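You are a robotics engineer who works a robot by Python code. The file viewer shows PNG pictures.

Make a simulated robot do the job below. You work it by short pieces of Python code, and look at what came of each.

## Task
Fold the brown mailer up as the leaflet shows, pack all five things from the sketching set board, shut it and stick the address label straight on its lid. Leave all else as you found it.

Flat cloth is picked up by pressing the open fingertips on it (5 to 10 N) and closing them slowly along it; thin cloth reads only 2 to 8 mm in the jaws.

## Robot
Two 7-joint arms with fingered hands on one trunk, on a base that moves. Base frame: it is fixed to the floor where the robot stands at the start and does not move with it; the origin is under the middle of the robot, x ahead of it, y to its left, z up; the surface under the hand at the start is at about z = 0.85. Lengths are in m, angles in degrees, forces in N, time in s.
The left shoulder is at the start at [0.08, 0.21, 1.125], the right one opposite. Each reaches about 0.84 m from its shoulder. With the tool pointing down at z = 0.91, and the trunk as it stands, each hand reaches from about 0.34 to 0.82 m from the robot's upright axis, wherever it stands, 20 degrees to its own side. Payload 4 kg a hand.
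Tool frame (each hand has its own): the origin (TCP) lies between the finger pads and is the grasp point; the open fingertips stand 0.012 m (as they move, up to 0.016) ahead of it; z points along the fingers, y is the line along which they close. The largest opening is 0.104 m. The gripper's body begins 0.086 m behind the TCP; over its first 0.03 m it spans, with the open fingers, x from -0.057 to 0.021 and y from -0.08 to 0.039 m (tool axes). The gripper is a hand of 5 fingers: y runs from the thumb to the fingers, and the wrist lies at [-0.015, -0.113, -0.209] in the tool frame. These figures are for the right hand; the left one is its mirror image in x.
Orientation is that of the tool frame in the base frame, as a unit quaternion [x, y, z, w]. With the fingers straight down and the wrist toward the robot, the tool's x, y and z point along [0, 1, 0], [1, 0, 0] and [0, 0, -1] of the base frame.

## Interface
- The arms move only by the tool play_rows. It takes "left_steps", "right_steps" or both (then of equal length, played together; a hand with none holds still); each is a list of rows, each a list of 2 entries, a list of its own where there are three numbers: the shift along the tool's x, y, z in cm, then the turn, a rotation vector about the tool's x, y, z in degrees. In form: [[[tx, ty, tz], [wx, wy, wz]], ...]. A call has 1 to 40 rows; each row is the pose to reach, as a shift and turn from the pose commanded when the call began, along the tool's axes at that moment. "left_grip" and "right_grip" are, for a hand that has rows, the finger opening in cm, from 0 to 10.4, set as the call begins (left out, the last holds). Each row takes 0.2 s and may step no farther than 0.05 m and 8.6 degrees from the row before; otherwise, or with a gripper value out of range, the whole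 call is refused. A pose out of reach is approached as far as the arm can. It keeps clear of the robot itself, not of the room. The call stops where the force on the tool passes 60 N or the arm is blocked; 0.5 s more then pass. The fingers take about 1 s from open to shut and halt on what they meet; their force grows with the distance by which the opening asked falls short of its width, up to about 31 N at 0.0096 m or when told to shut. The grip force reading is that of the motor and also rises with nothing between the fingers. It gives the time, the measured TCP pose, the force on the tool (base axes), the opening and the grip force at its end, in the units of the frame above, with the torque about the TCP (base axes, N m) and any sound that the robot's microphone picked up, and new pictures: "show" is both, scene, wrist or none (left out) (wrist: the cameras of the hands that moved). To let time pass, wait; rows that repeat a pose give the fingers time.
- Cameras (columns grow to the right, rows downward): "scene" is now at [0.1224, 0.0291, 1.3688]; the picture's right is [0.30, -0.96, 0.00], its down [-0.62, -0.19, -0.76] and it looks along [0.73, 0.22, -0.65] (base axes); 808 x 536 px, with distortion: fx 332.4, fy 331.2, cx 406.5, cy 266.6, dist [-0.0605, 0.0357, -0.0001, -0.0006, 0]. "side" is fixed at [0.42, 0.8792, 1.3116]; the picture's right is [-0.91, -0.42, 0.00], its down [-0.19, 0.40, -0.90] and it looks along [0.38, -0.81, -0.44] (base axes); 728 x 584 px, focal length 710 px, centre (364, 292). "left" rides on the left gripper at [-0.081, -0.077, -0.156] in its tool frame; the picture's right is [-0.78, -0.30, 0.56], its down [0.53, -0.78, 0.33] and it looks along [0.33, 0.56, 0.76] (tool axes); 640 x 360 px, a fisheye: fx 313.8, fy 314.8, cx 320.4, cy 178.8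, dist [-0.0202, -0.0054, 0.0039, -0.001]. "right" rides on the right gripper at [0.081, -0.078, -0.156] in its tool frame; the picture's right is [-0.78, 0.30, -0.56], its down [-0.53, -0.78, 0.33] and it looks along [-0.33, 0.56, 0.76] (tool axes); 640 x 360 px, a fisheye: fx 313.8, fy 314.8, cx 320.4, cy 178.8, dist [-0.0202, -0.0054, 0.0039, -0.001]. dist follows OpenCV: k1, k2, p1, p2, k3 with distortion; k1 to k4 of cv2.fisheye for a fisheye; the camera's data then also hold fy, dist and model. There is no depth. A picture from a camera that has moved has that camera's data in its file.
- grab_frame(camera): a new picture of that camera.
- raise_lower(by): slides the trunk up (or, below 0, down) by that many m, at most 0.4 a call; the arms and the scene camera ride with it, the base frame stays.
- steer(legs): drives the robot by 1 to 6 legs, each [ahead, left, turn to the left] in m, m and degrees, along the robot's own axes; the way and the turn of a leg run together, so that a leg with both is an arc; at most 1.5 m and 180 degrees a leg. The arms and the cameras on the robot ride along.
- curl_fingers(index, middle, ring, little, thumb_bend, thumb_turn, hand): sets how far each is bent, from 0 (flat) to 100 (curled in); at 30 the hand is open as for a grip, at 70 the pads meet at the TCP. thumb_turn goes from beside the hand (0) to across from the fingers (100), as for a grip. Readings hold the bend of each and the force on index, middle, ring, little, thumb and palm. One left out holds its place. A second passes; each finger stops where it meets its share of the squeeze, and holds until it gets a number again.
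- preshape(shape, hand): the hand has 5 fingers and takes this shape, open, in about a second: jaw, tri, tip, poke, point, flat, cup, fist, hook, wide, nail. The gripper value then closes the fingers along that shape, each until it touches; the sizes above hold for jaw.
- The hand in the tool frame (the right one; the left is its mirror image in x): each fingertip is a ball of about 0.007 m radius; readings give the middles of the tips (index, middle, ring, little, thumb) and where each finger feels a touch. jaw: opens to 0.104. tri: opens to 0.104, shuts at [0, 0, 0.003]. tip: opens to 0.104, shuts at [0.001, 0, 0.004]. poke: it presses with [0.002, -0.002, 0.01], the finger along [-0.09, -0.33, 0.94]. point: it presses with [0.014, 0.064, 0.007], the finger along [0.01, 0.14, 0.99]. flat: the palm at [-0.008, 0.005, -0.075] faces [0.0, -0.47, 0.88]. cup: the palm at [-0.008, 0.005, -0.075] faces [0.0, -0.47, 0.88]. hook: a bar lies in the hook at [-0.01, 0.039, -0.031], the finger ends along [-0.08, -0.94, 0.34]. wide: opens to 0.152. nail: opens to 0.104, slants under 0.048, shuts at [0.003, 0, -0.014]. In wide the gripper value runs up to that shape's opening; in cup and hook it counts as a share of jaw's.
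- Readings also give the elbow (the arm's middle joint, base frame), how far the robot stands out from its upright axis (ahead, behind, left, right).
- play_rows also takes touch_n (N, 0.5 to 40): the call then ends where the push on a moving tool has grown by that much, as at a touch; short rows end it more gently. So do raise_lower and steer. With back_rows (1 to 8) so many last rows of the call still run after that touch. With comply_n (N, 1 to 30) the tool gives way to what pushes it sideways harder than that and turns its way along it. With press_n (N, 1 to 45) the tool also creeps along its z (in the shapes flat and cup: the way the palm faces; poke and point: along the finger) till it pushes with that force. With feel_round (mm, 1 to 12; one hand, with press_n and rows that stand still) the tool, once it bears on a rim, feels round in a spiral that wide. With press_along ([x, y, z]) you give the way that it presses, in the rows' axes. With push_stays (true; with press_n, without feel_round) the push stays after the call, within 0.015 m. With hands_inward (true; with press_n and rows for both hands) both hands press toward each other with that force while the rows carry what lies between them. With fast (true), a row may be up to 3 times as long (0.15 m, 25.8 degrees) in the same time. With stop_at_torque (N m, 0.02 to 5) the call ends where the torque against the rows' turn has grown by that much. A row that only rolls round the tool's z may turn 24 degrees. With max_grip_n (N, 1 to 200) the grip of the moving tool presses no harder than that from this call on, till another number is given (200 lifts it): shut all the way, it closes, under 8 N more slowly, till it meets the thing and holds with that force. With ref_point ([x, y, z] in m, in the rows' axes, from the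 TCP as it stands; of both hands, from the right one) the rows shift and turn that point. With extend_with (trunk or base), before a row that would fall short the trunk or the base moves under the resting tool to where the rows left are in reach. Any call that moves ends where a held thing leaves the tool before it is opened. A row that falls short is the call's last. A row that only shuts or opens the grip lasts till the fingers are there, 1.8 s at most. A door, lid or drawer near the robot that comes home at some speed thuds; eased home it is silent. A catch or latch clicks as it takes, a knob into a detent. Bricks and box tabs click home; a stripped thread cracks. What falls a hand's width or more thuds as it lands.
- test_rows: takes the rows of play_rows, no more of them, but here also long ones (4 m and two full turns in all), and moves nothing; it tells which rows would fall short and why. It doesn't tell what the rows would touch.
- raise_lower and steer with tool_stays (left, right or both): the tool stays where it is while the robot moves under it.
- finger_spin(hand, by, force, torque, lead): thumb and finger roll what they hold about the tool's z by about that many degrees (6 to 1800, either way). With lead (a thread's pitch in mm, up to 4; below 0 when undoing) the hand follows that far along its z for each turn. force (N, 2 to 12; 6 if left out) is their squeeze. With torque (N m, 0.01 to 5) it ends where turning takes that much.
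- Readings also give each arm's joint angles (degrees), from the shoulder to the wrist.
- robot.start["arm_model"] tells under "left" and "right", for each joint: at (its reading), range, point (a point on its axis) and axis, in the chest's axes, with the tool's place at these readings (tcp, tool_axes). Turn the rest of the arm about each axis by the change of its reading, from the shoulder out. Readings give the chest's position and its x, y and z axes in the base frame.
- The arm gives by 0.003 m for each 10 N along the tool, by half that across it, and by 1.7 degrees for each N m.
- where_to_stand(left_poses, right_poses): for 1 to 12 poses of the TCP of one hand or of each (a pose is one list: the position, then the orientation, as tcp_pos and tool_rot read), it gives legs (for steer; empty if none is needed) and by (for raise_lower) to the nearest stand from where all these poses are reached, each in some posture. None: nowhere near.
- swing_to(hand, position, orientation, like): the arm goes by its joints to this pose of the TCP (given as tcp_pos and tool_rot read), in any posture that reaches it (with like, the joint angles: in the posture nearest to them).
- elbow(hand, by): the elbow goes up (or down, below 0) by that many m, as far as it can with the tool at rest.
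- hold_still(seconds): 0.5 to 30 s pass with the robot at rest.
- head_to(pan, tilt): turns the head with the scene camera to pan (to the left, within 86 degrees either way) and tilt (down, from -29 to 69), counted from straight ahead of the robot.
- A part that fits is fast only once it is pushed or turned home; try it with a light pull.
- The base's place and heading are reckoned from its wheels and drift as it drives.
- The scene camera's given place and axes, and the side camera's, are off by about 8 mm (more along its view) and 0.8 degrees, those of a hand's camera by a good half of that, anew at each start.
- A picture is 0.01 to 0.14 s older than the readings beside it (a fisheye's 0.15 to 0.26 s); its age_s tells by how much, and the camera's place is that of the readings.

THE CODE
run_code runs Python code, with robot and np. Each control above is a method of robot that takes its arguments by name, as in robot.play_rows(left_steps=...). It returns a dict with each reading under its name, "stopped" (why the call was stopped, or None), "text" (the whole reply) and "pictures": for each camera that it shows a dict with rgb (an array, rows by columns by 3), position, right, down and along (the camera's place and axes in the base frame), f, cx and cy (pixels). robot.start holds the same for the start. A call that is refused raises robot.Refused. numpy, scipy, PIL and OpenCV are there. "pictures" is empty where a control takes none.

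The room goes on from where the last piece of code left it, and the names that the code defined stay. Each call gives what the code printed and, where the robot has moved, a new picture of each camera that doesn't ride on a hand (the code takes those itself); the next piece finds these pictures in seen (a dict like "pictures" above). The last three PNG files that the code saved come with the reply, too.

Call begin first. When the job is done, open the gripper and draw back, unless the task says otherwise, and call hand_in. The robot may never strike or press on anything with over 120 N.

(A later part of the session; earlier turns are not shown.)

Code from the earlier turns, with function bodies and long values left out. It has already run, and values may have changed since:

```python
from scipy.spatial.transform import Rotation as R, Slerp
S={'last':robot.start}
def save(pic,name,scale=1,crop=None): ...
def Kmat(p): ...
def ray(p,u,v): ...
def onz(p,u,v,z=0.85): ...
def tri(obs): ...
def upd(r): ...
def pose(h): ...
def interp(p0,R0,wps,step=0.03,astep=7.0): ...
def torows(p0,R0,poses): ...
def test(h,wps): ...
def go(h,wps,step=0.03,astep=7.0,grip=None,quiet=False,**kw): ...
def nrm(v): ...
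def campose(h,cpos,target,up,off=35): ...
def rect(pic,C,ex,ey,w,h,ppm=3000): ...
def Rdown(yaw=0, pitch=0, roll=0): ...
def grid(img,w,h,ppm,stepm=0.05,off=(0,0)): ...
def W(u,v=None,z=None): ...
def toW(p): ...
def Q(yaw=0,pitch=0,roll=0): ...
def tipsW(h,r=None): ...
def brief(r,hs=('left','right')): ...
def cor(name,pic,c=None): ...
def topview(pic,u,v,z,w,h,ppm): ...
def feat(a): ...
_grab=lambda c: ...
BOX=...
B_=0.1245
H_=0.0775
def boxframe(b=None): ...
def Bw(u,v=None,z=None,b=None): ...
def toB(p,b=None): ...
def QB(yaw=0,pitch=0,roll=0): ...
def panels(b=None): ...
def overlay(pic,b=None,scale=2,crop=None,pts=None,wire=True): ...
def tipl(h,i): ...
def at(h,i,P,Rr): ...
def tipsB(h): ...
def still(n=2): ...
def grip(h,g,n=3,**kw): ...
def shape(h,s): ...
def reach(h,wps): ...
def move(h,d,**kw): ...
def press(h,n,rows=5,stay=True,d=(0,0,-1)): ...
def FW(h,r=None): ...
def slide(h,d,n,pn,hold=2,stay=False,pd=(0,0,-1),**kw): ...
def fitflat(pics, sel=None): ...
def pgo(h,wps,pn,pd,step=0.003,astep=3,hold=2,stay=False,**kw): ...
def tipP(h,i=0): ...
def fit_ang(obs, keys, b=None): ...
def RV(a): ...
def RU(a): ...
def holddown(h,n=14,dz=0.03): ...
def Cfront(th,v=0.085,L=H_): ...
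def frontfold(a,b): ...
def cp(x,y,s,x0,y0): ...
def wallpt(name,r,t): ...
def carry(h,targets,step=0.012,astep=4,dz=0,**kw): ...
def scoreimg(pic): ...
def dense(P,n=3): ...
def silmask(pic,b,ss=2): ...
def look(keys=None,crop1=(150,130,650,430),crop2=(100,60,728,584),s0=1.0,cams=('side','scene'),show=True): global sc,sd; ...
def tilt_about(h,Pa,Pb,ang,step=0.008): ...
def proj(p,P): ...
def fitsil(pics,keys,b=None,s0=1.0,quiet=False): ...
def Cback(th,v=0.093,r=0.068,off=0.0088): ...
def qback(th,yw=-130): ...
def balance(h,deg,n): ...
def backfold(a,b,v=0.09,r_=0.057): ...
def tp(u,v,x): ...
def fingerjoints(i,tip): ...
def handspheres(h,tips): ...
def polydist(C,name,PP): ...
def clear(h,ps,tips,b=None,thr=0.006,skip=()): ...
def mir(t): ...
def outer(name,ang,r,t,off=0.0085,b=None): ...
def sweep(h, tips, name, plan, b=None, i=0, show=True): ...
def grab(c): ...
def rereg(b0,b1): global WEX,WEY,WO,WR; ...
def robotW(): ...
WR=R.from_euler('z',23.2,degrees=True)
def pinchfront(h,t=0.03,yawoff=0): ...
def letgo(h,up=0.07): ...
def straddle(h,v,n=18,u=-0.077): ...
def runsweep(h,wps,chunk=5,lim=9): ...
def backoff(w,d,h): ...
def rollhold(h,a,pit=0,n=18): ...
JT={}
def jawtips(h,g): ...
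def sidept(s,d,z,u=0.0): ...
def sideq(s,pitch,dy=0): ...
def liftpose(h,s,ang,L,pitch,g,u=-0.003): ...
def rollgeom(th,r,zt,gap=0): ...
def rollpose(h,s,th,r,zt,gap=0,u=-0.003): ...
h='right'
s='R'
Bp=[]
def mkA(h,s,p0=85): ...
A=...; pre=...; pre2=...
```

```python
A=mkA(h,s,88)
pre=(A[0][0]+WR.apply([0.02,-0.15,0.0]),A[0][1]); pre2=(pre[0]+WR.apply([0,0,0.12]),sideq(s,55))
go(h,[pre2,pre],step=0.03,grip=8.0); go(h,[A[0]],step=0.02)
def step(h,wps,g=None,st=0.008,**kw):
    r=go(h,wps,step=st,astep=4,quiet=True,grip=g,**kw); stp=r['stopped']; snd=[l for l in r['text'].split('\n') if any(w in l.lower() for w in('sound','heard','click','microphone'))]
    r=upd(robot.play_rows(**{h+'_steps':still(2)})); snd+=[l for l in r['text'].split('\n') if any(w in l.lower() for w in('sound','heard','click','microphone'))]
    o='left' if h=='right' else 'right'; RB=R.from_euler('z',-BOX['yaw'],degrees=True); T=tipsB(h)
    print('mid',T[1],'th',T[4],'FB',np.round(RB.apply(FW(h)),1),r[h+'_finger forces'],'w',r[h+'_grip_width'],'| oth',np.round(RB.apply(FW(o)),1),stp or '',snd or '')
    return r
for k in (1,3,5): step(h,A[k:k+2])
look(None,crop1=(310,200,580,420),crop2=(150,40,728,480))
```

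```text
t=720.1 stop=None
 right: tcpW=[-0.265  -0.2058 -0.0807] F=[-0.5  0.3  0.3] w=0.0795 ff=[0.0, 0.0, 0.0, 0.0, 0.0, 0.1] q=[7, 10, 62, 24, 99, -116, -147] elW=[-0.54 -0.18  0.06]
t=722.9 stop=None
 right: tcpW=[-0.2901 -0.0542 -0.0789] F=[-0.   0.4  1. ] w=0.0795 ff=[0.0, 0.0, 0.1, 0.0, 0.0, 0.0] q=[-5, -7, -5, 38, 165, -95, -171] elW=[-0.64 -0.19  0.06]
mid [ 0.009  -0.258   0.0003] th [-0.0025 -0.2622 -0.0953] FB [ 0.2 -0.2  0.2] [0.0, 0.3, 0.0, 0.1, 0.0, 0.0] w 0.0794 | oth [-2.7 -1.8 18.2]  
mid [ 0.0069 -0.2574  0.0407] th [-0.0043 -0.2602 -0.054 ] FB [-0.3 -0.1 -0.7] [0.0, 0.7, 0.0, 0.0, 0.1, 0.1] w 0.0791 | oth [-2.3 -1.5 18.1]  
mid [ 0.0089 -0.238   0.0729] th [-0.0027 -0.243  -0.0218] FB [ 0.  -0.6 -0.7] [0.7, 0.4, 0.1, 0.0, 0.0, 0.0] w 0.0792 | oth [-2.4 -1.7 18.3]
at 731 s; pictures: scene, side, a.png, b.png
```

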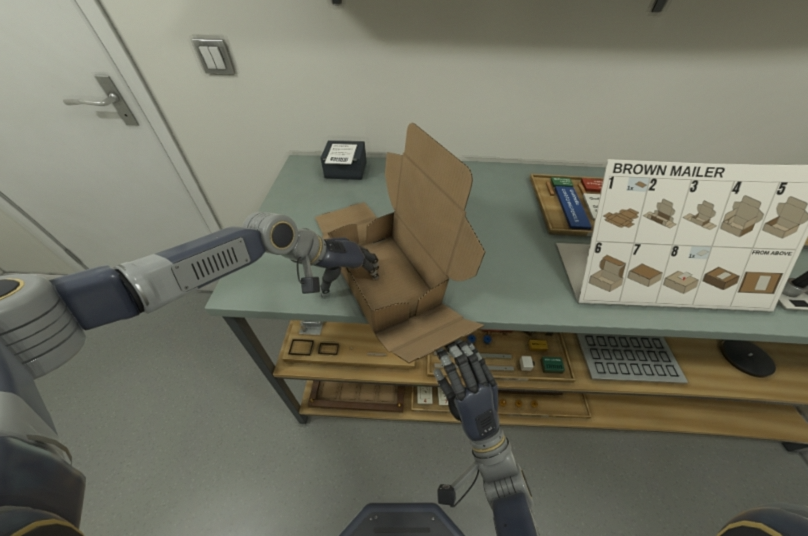

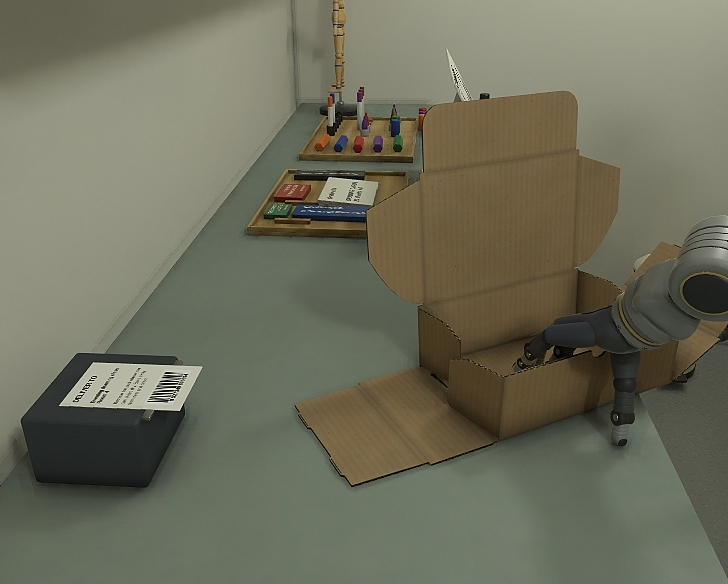

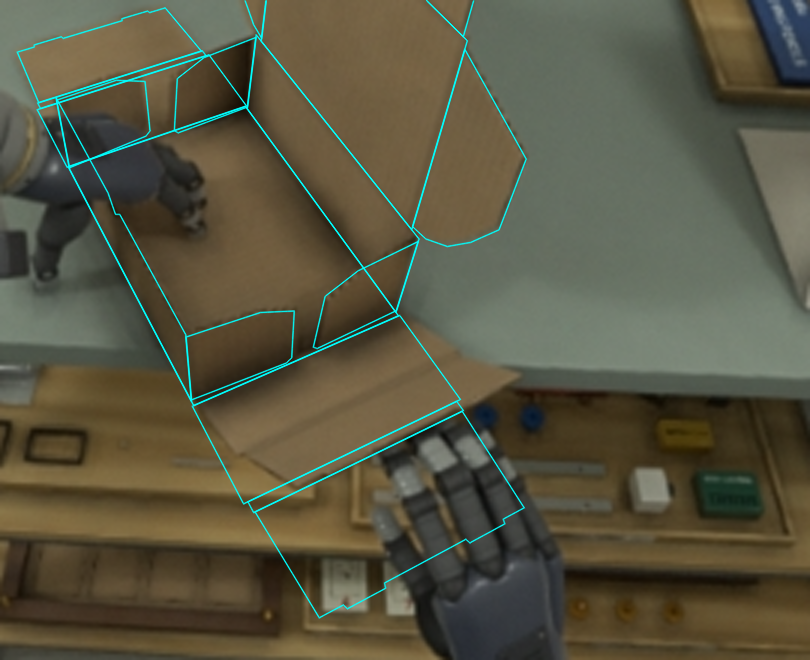

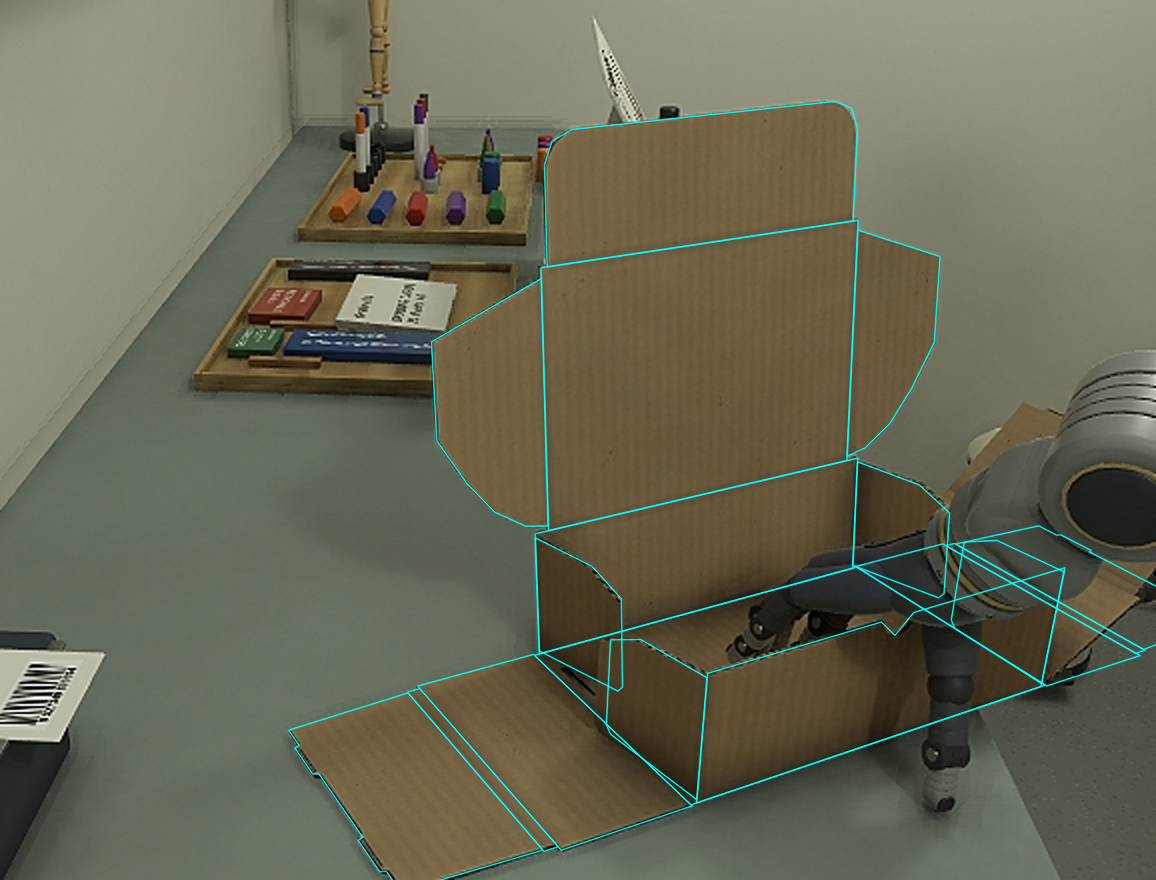

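```python
brief(S['last'],(h,)); print(reach(h,A[7:]+Bp))
for k in (7,9,11): step(h,A[k:k+2])
brief(S['last'],(h,))
BOX.update(sR=80,tR=10,iR=10)
look(['sR','tR'],crop1=(310,200,580,420),crop2=(150,40,728,480)); save(grab('right'),'c',2)
```

```text
t=730.2 stop=None
 right: tcpW=[-0.2731 -0.0479  0.0276] F=[-0.2 -0.2 -0.4] w=0.0792 ff=[0.7, 0.4, 0.1, 0.0, 0.0, 0.0] q=[34, -24, -21, 74, 141, -79, -152] elW=[-0.7  -0.12  0.09]
True
mid [ 0.008  -0.2131  0.1029] th [-0.0035 -0.2199  0.0083] FB [-0.2 -0.6 -0.5] [0.8, 0.0, 0.0, 0.0, 0.0, 0.1] w 0.0782 | oth [-1.9 -1.5 17.8]  
mid [ 0.0067 -0.1821  0.1234] th [-0.0043 -0.1935  0.0292] FB [ 0.1 -0.4 -0.4] [0.8, 0.0, 0.0, 0.0, 0.0, 0.0] w 0.0788 | oth [-1.8 -1.5 18. ]  
mid [ 0.008  -0.147   0.1338] th [-0.0033 -0.1622  0.0402] FB [ 0.3 -1.3  0.1] [0.0, 0.9, 0.1, 0.0, 0.0, 0.0] w 0.0791 | oth [-2.  -1.5 17.9]  
t=740.2 stop=None
 right: tcpW=[-0.1971 -0.0085  0.0895] F=[-1.1 -0.7  0.3] w=0.0791 ff=[0.0, 0.9, 0.1, 0.0, 0.0, 0.0] q=[39, -19, -38, 87, 139, -53, -149] elW=[-0.68 -0.13  0.08]
sil {'sR': 87.5, 'tR': -13.6}
at 742 s; pictures: scene, side, a.png, b.png, c.png
```

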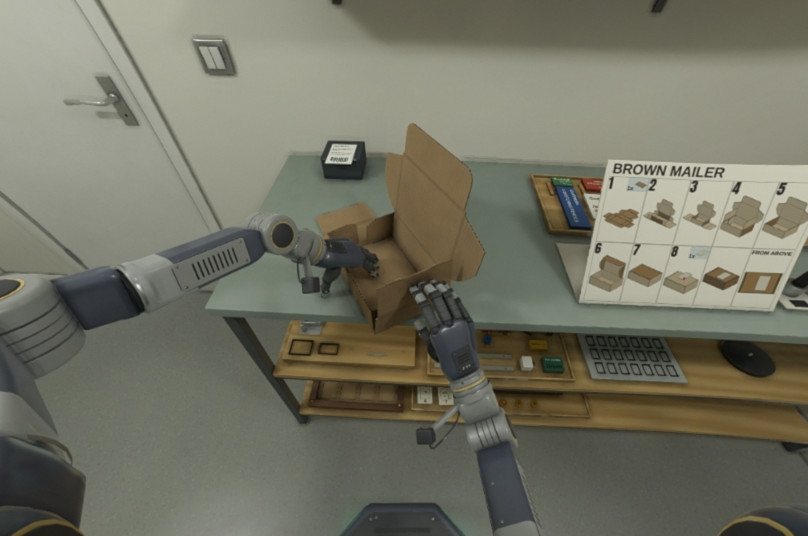

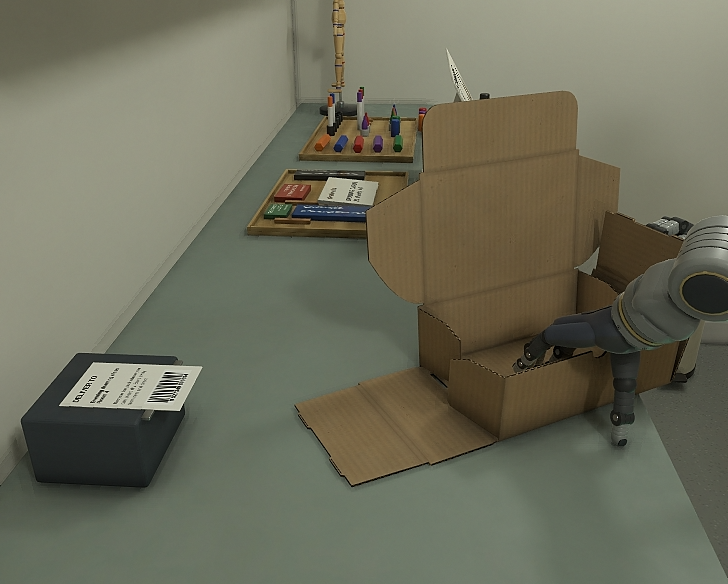

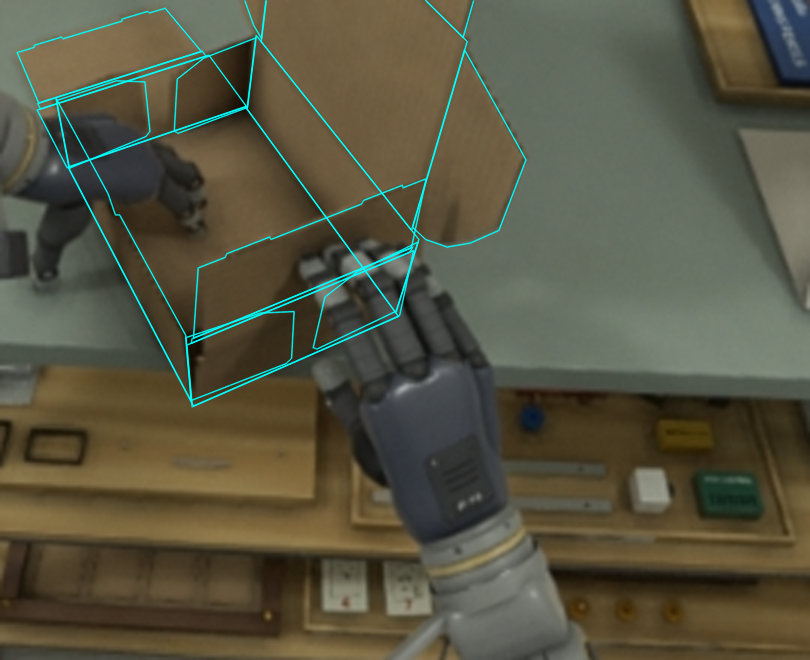

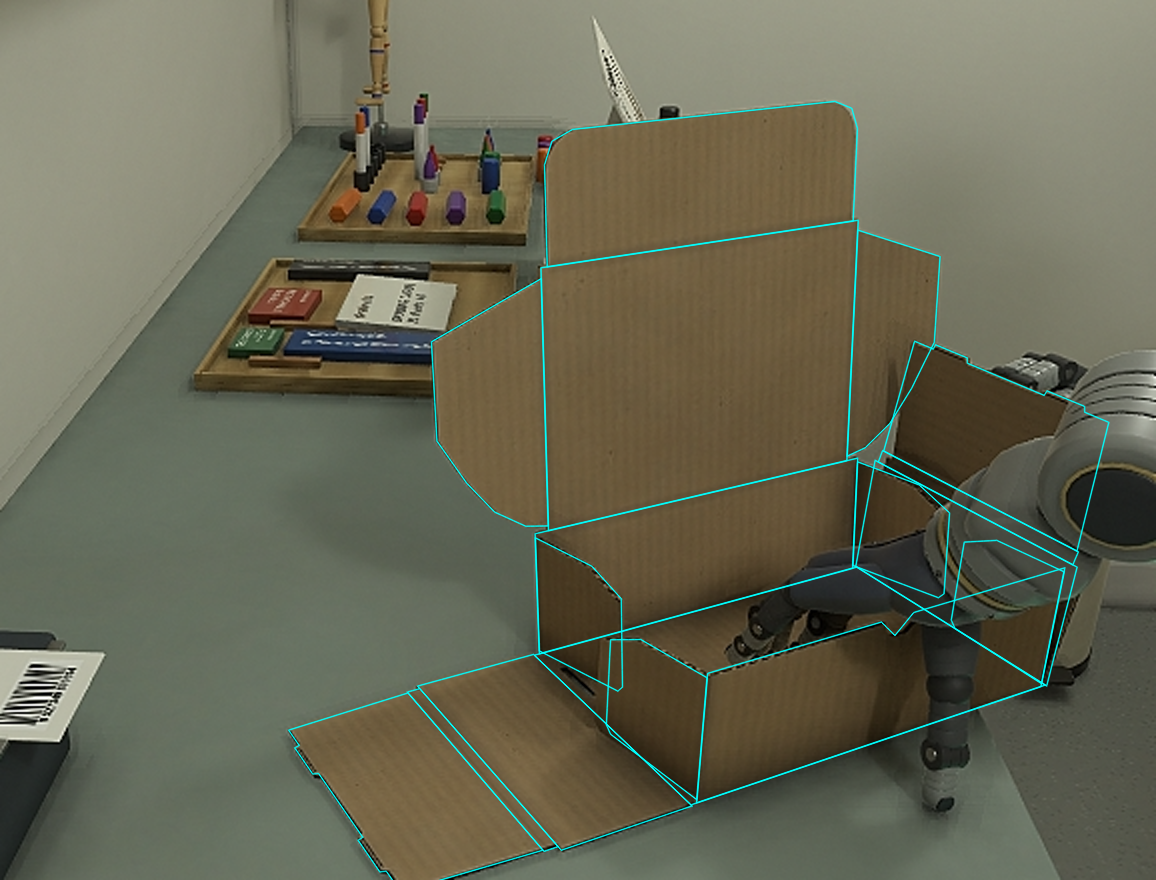

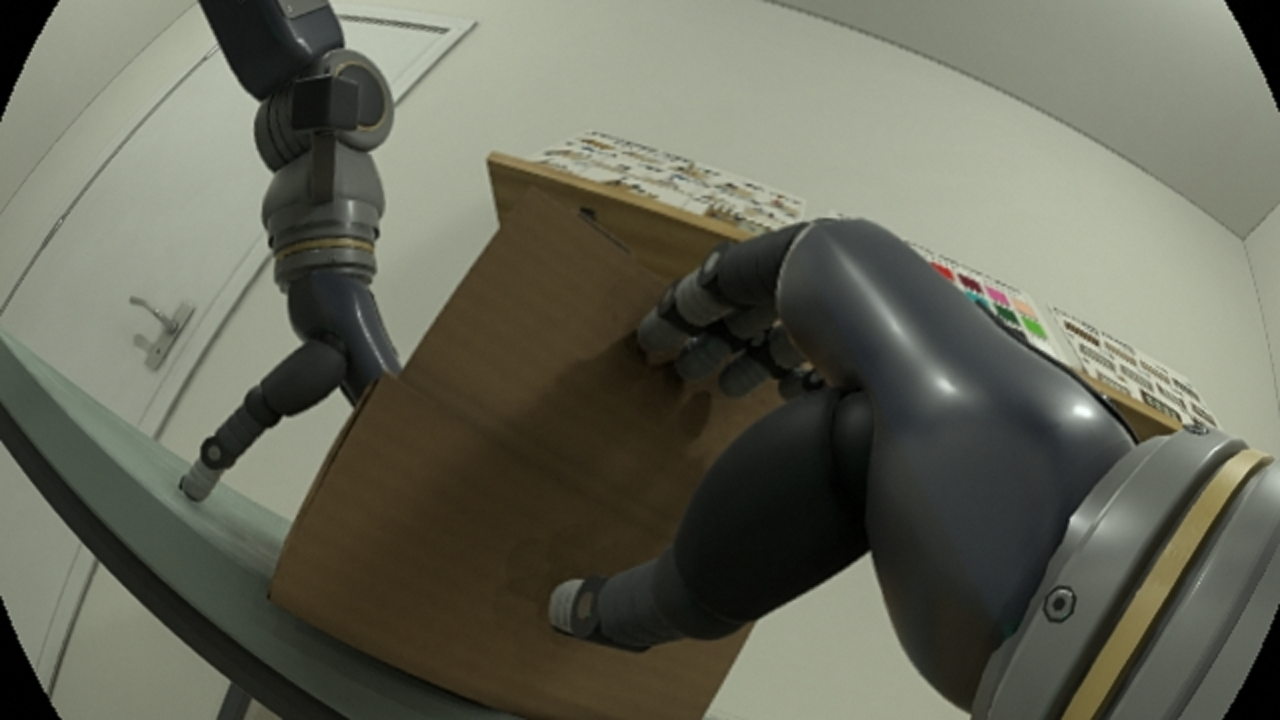

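```python
def rollstep(h,s,ths,gprev,rr=0.05,mg=15):
    wps=[]
    for th in ths:
        w,g,pit=rollpose(h,s,th,rr,np.interp(th,[0,120,180],[0.042,0.036,0.032]),gap=np.interp(th,[0,60],[0.012,0.0005])); wps.append(w)
    gg=round(float(g),2) if abs(g-gprev)>=0.32 else None
    print(th,end=' '); r=step(h,wps,g=gg,st=0.006,max_grip_n=mg)
    return (gg if gg is not None else gprev),r
g=8.0
for ths in ([10,20],[30,40],[50,60],[70,80]):
    g,r=rollstep(h,s,ths,g)
    if np.linalg.norm(FW(h))>9: break
BOX.update(sR=90,tR=40,iR=40)
look(None,crop1=(310,200,580,420),crop2=(350,150,728,480)); save(grab('right'),'c',2)
```

```text
20 mid [ 0.0088 -0.1144  0.1363] th [-0.003  -0.1438  0.0391] FB [ 0.5 -1.4  0.9] [0.1, 1.2, 0.0, 0.0, 0.0, 0.1] w 0.0843 | oth [-1.8 -1.7 17.9]  
40 mid [ 0.007  -0.0946  0.1324] th [-0.0037 -0.1384  0.0406] FB [-0.3 -2.1  0.2] [0.1, 1.6, 0.0, 0.0, 0.1, 0.0] w 0.0842 | oth [-1.3 -1.8 18. ]  
60 mid [ 0.0083 -0.0792  0.1181] th [-0.0038 -0.1338  0.0391] FB [ 0.2 -1.9  1.1] [0.0, 2.1, 0.0, 0.1, 0.0, 0.0] w 0.0793 | oth [-2.  -1.3 17.6]  
80 mid [ 0.0082 -0.0722  0.103 ] th [-0.0036 -0.1353  0.0377] FB [-0.5 -1.1  1.7] [0.0, 2.0, 0.0, 0.0, 0.0, 0.0] w 0.0744 | oth [-1.4 -1.6 19. ]
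at 754 s; pictures: scene, side, a.png, b.png, c.png
```

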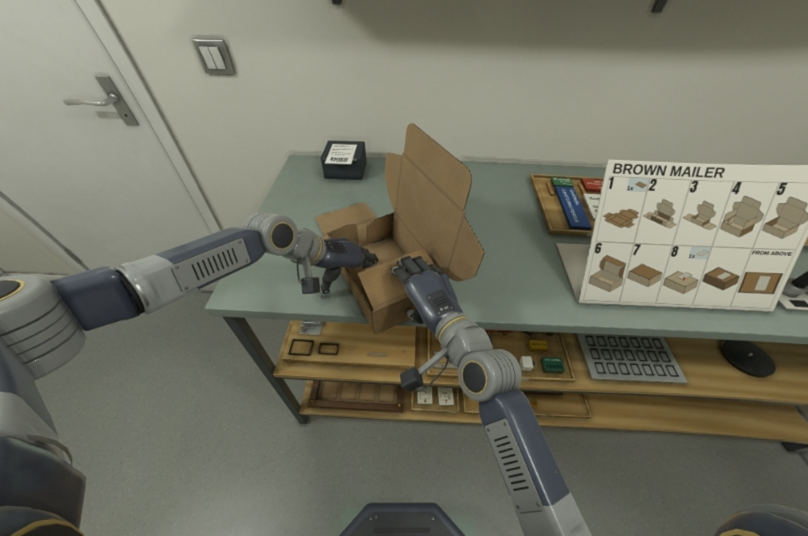

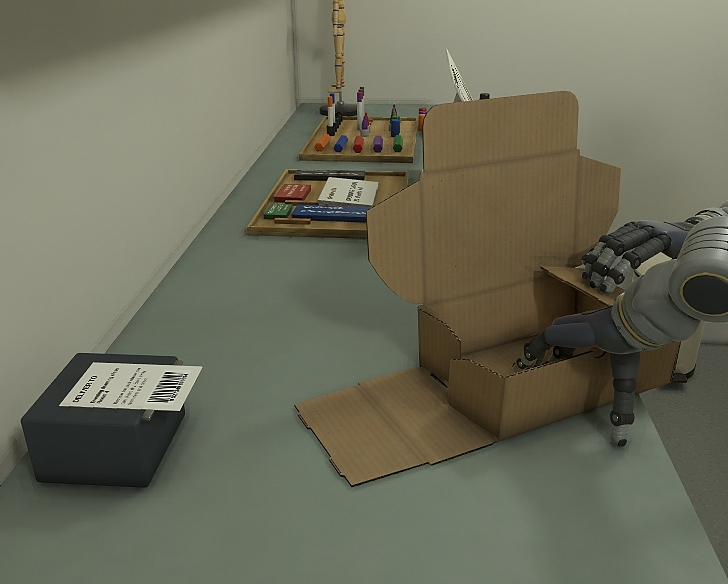

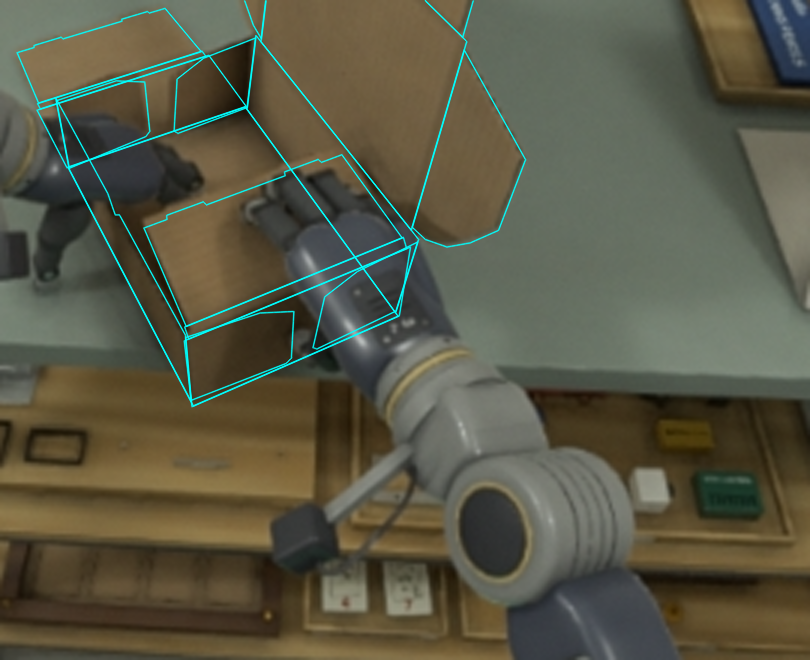

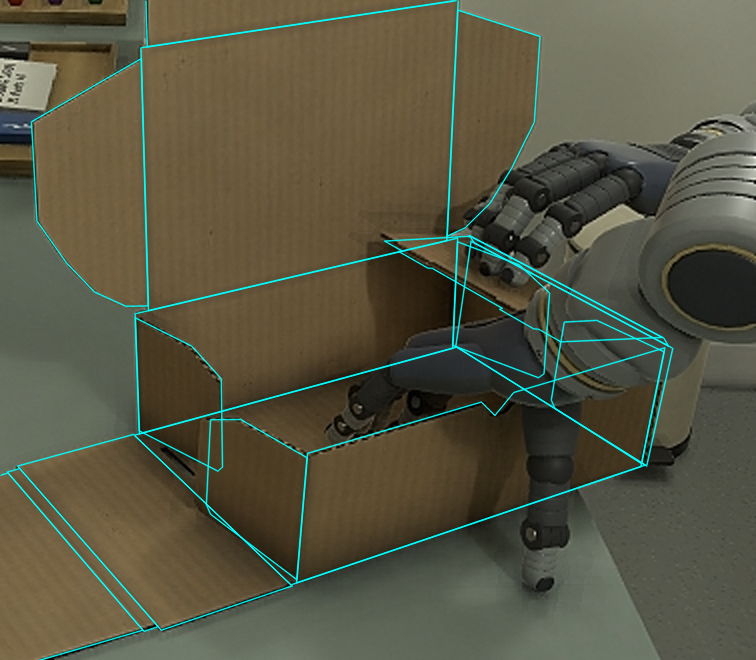

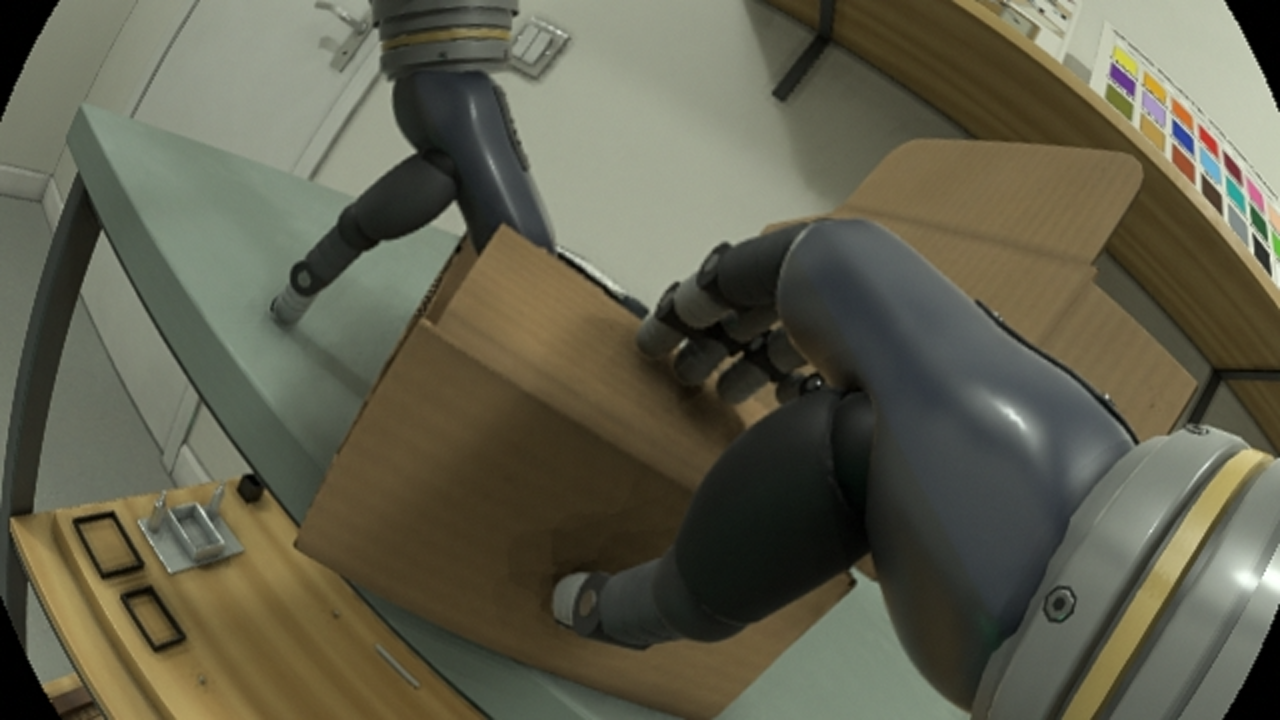

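```python
for th in (90,100,110,120,130):
    g,r=rollstep(h,s,[th],g)
    if np.linalg.norm(FW(h))>7: break
BOX.update(sR=90,tR=th/2,iR=th/2)
look(None,crop1=(310,200,580,420),crop2=(350,150,728,480)); save(grab('right'),'c',2)
```

```text
90 mid [ 0.0074 -0.0672  0.0932] th [-0.0034 -0.1333  0.0376] FB [-0.2 -0.7  1.7] [0.4, 1.4, 0.0, 0.1, 0.0, 0.1] w 0.0713 | oth [-2.  -1.2 18.9]  
100 mid [ 0.0106 -0.0684  0.0823] th [-0.0017 -0.1367  0.0357] FB [-0.9  0.3  1.7] [1.0, 0.9, 0.1, 0.0, 0.0, 0.1] w 0.0685 | oth [-2.2 -1.6 19.4]  
110 mid [ 0.0075 -0.0669  0.0737] th [-0.004  -0.1338  0.0368] FB [0.9 0.1 1.4] [0.3, 1.0, 0.0, 0.1, 0.1, 0.1] w 0.0622 | oth [-1.9 -1.4 18.6]  
120 mid [ 0.0075 -0.0712  0.0651] th [-0.004  -0.1359  0.0374] FB [-0.6  0.8  1.5] [0.8, 1.0, 0.0, 0.0, 0.0, 0.1] w 0.0557 | oth [-1.  -1.1 17.1]  
130 mid [ 0.0089 -0.074   0.0572] th [-0.0029 -0.1347  0.0362] FB [-0.5  0.3  1.7] [0.5, 1.3, 0.0, 0.0, 0.0, 0.1] w 0.0499 | oth [-2.3 -1.4 17.9]
at 766 s; pictures: scene, side, a.png, b.png, c.png
```

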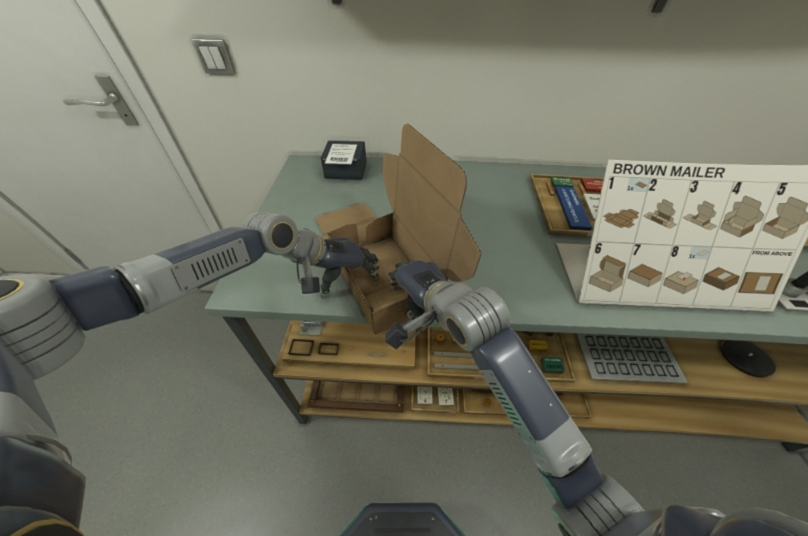

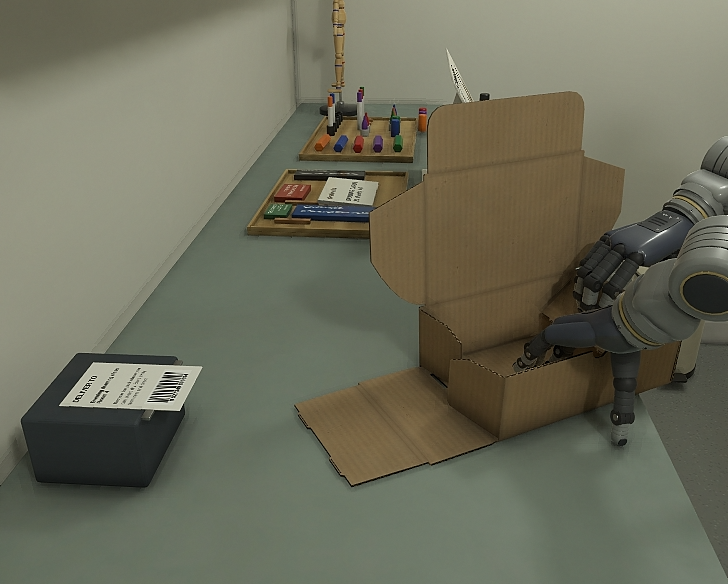

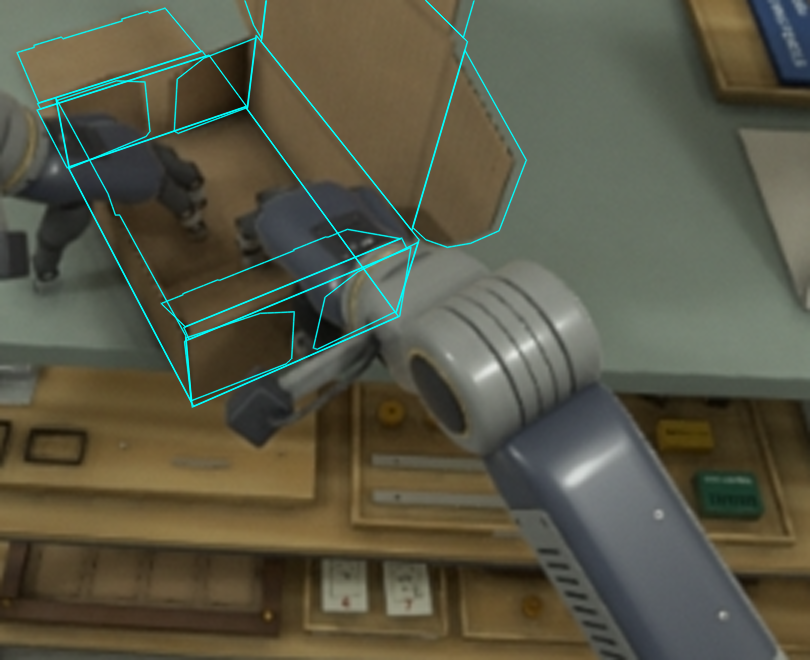

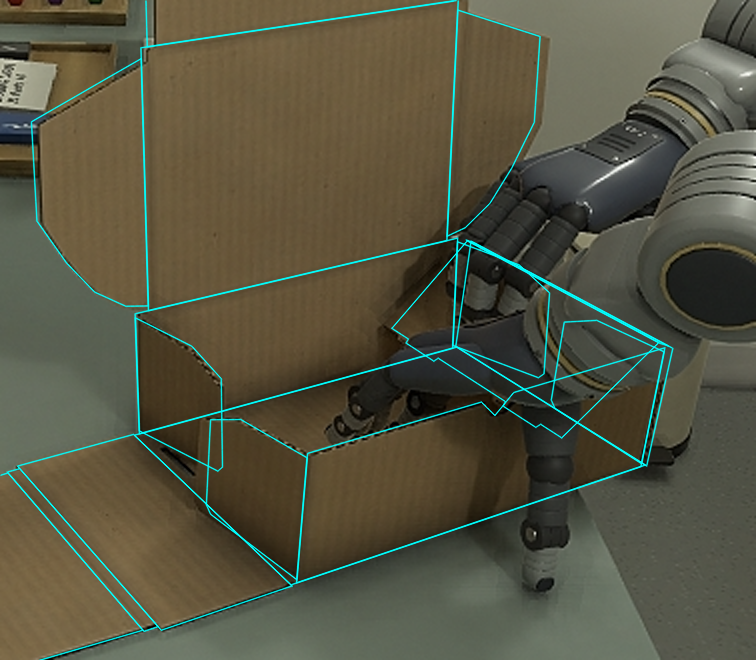

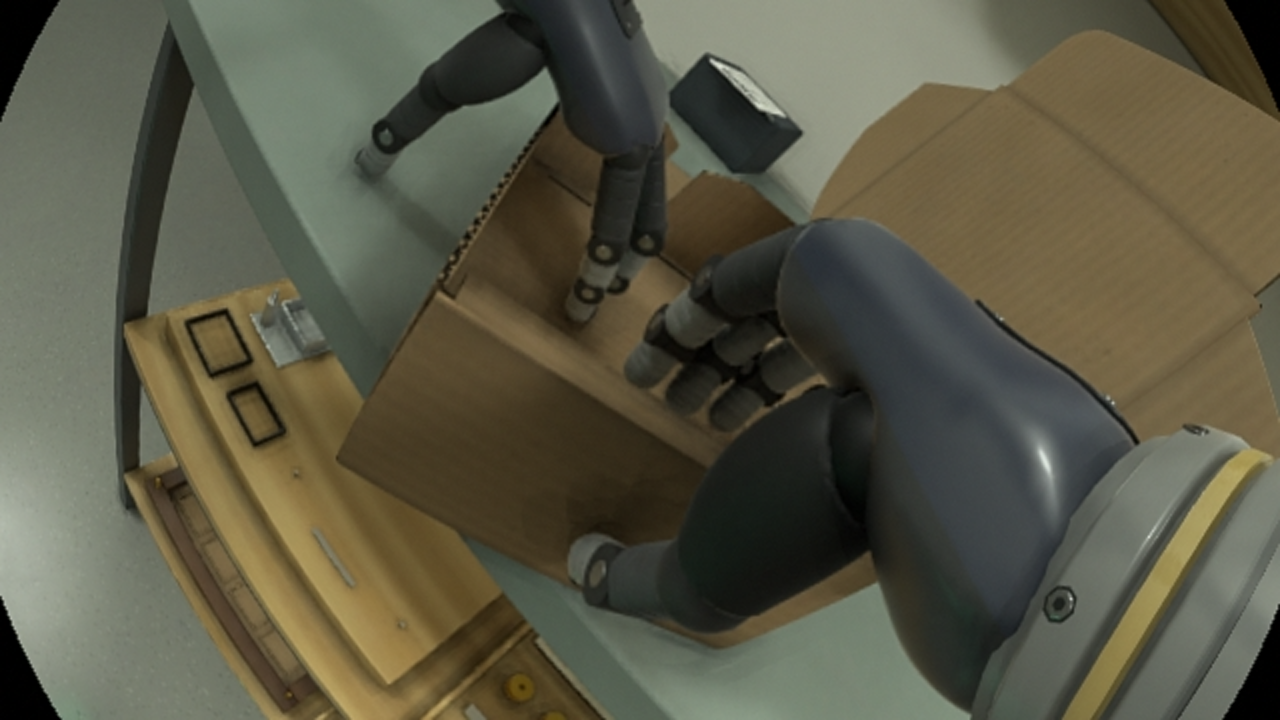

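```python
for th in (140,150,160,168,175):
    g,r=rollstep(h,s,[th],g)
    if np.linalg.norm(FW(h))>7: break
BOX.update(sR=90,tR=th/2,iR=th/2)
look(None,crop1=(310,200,580,420),crop2=(350,150,728,480)); save(grab('left'),'c',2)
```

```text
140 mid [ 0.0064 -0.0772  0.0491] th [-0.005  -0.1341  0.0349] FB [0.5 1.  1.9] [0.8, 1.5, 0.0, 0.0, 0.0, 0.0] w 0.0424 | oth [-1.8 -1.3 18. ]  
150 mid [ 0.0096 -0.0834  0.0409] th [-0.0014 -0.1345  0.0338] FB [-0.6  1.2  1.7] [1.0, 0.8, 0.0, 0.0, 0.0, 0.0] w 0.0364 | oth [-1.5 -1.2 18.1]  
160 mid [ 0.0069 -0.0886  0.0393] th [-0.0043 -0.1315  0.0377] FB [ 0.6 -0.6  0.9] [1.2, 0.3, 0.0, 0.1, 0.2, 0.0] w 0.0295 | oth [-2.1 -1.3 18.2]  
168 mid [ 0.0085 -0.0961  0.0352] th [-0.0026 -0.1298  0.0361] FB [-0.3  3.6  5.2] [5.6, 2.7, 0.5, 0.0, 4.8, 0.0] w 0.0243 | oth [-2.2 -1.4 18.3]  
175 mid [ 0.0087 -0.0963  0.0326] th [-0.0022 -0.1292  0.0354] FB [-0.9  6.  11.2] [11.6, 6.1, 2.1, 0.0, 10.3, 0.0] w 0.0219 | oth [-1.5 -1.4 18.1]
at 778 s; pictures: scene, side, a.png, b.png, c.png
```

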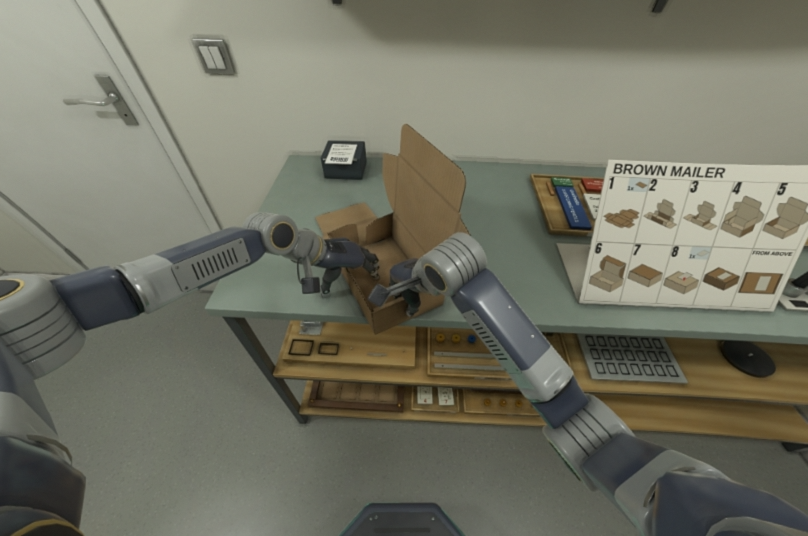

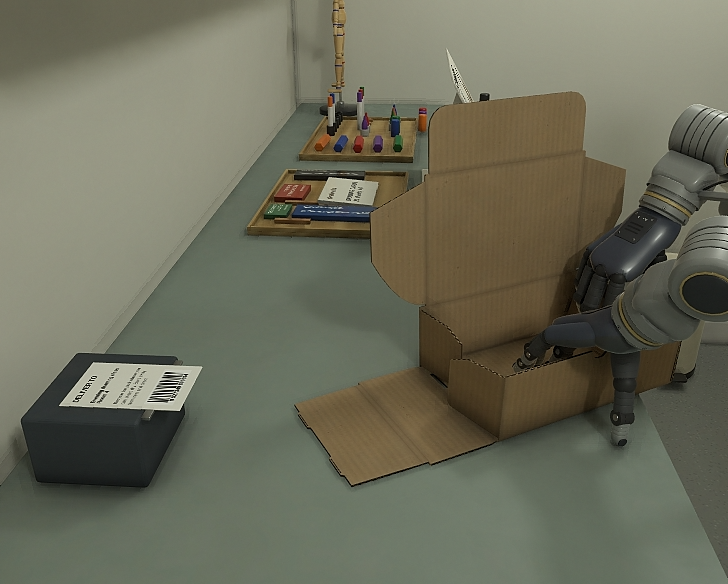

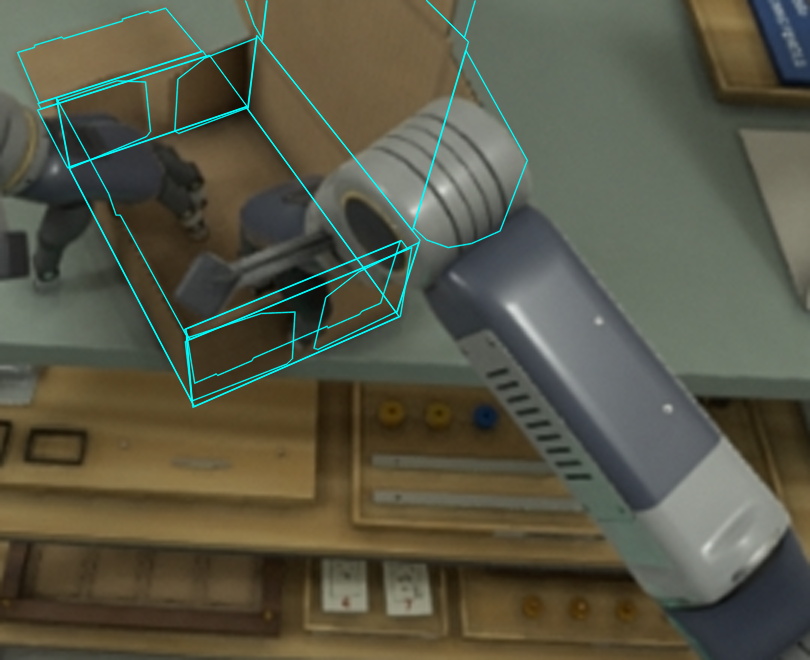

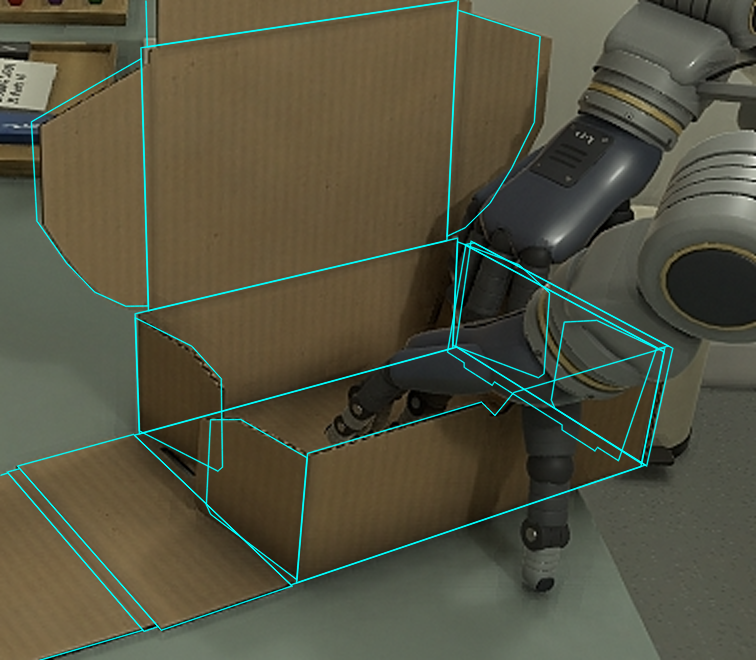

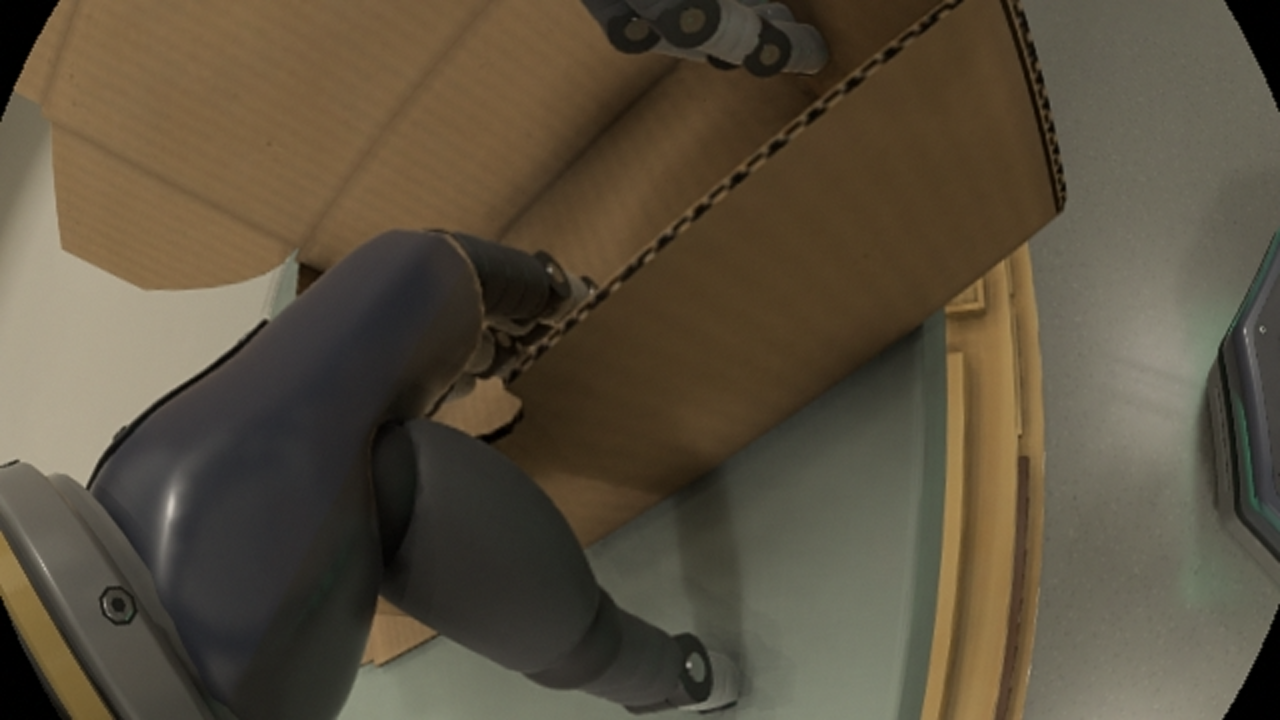

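```python
def about(h,P,dpitch,d=(0,0,0)):
    p,q=pose(h); Rr=R.from_rotvec(q.apply([1,0,0])*np.radians(dpitch)); return (P+Rr.apply(p-P)+WR.apply(R.from_euler('z',BOX['yaw'],degrees=True).apply(d)),Rr*q)
Pt=W(tipsW(h)[4]); w=about(h,Pt,5); print(toB(w[0]+w[1].apply(tipl(h,1))),tipsB(h)[1])
step(h,[about(h,Pt,5,(0,0,0.001))],st=0.002)
print(S['last']['right_touch'])
```

```text
[ 0.0087 -0.0966  0.0297] [ 0.0087 -0.0963  0.0326]
mid [ 0.0094 -0.0938  0.0304] th [-0.0028 -0.1291  0.0352] FB [ 0.3  7.6 12.6] [14.0, 8.3, 1.3, 0.0, 12.2, 0.0] w 0.0221 | oth [-1.1 -1.5 17.6]  
[[0.0079, 0.0148, 0.0047], [-0.0141, 0.0169, 0.0092], [-0.0274, 0.0124, 0.0021], None, [0.0008, -0.0092, 0.0022]]
at 782 s; pictures: scene, side
```

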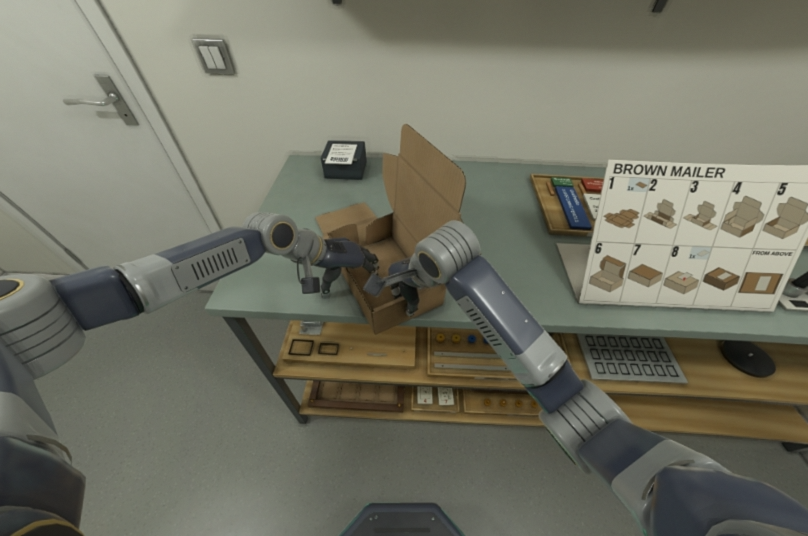

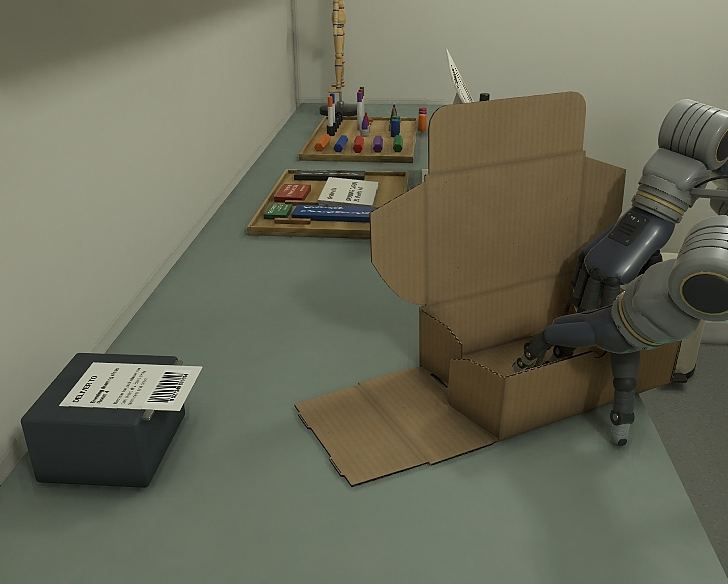

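```python
Pt=W(tipsW(h)[4])
step(h,[about(h,Pt,-6,(0,0,0.001))],st=0.002)
Pt=W(tipsW(h)[4])
step(h,[about(h,Pt,-5,(0,0,0.001))],st=0.002)
print(S['last']['right_touch'])
```

```text
mid [ 0.0082 -0.0957  0.0327] th [-0.0041 -0.1297  0.0368] FB [-0.3  7.2  7.2] [12.5, 5.0, 1.6, 0.0, 9.8, 0.0] w 0.0216 | oth [-1.4 -1.7 18.5]  
mid [ 0.0089 -0.0972  0.0334] th [-0.0029 -0.1303  0.0348] FB [-0.8  7.2  2.5] [9.9, 4.4, 1.9, 0.3, 9.7, 0.0] w 0.0221 | oth [-1.5 -1.9 17.7]  
[[0.0054, 0.0156, 0.0048], [-0.0108, 0.0155, 0.005], [-0.0277, 0.0158, 0.0018], None, [0.001, -0.0063, 0.002]]
at 787 s; pictures: scene, side
```

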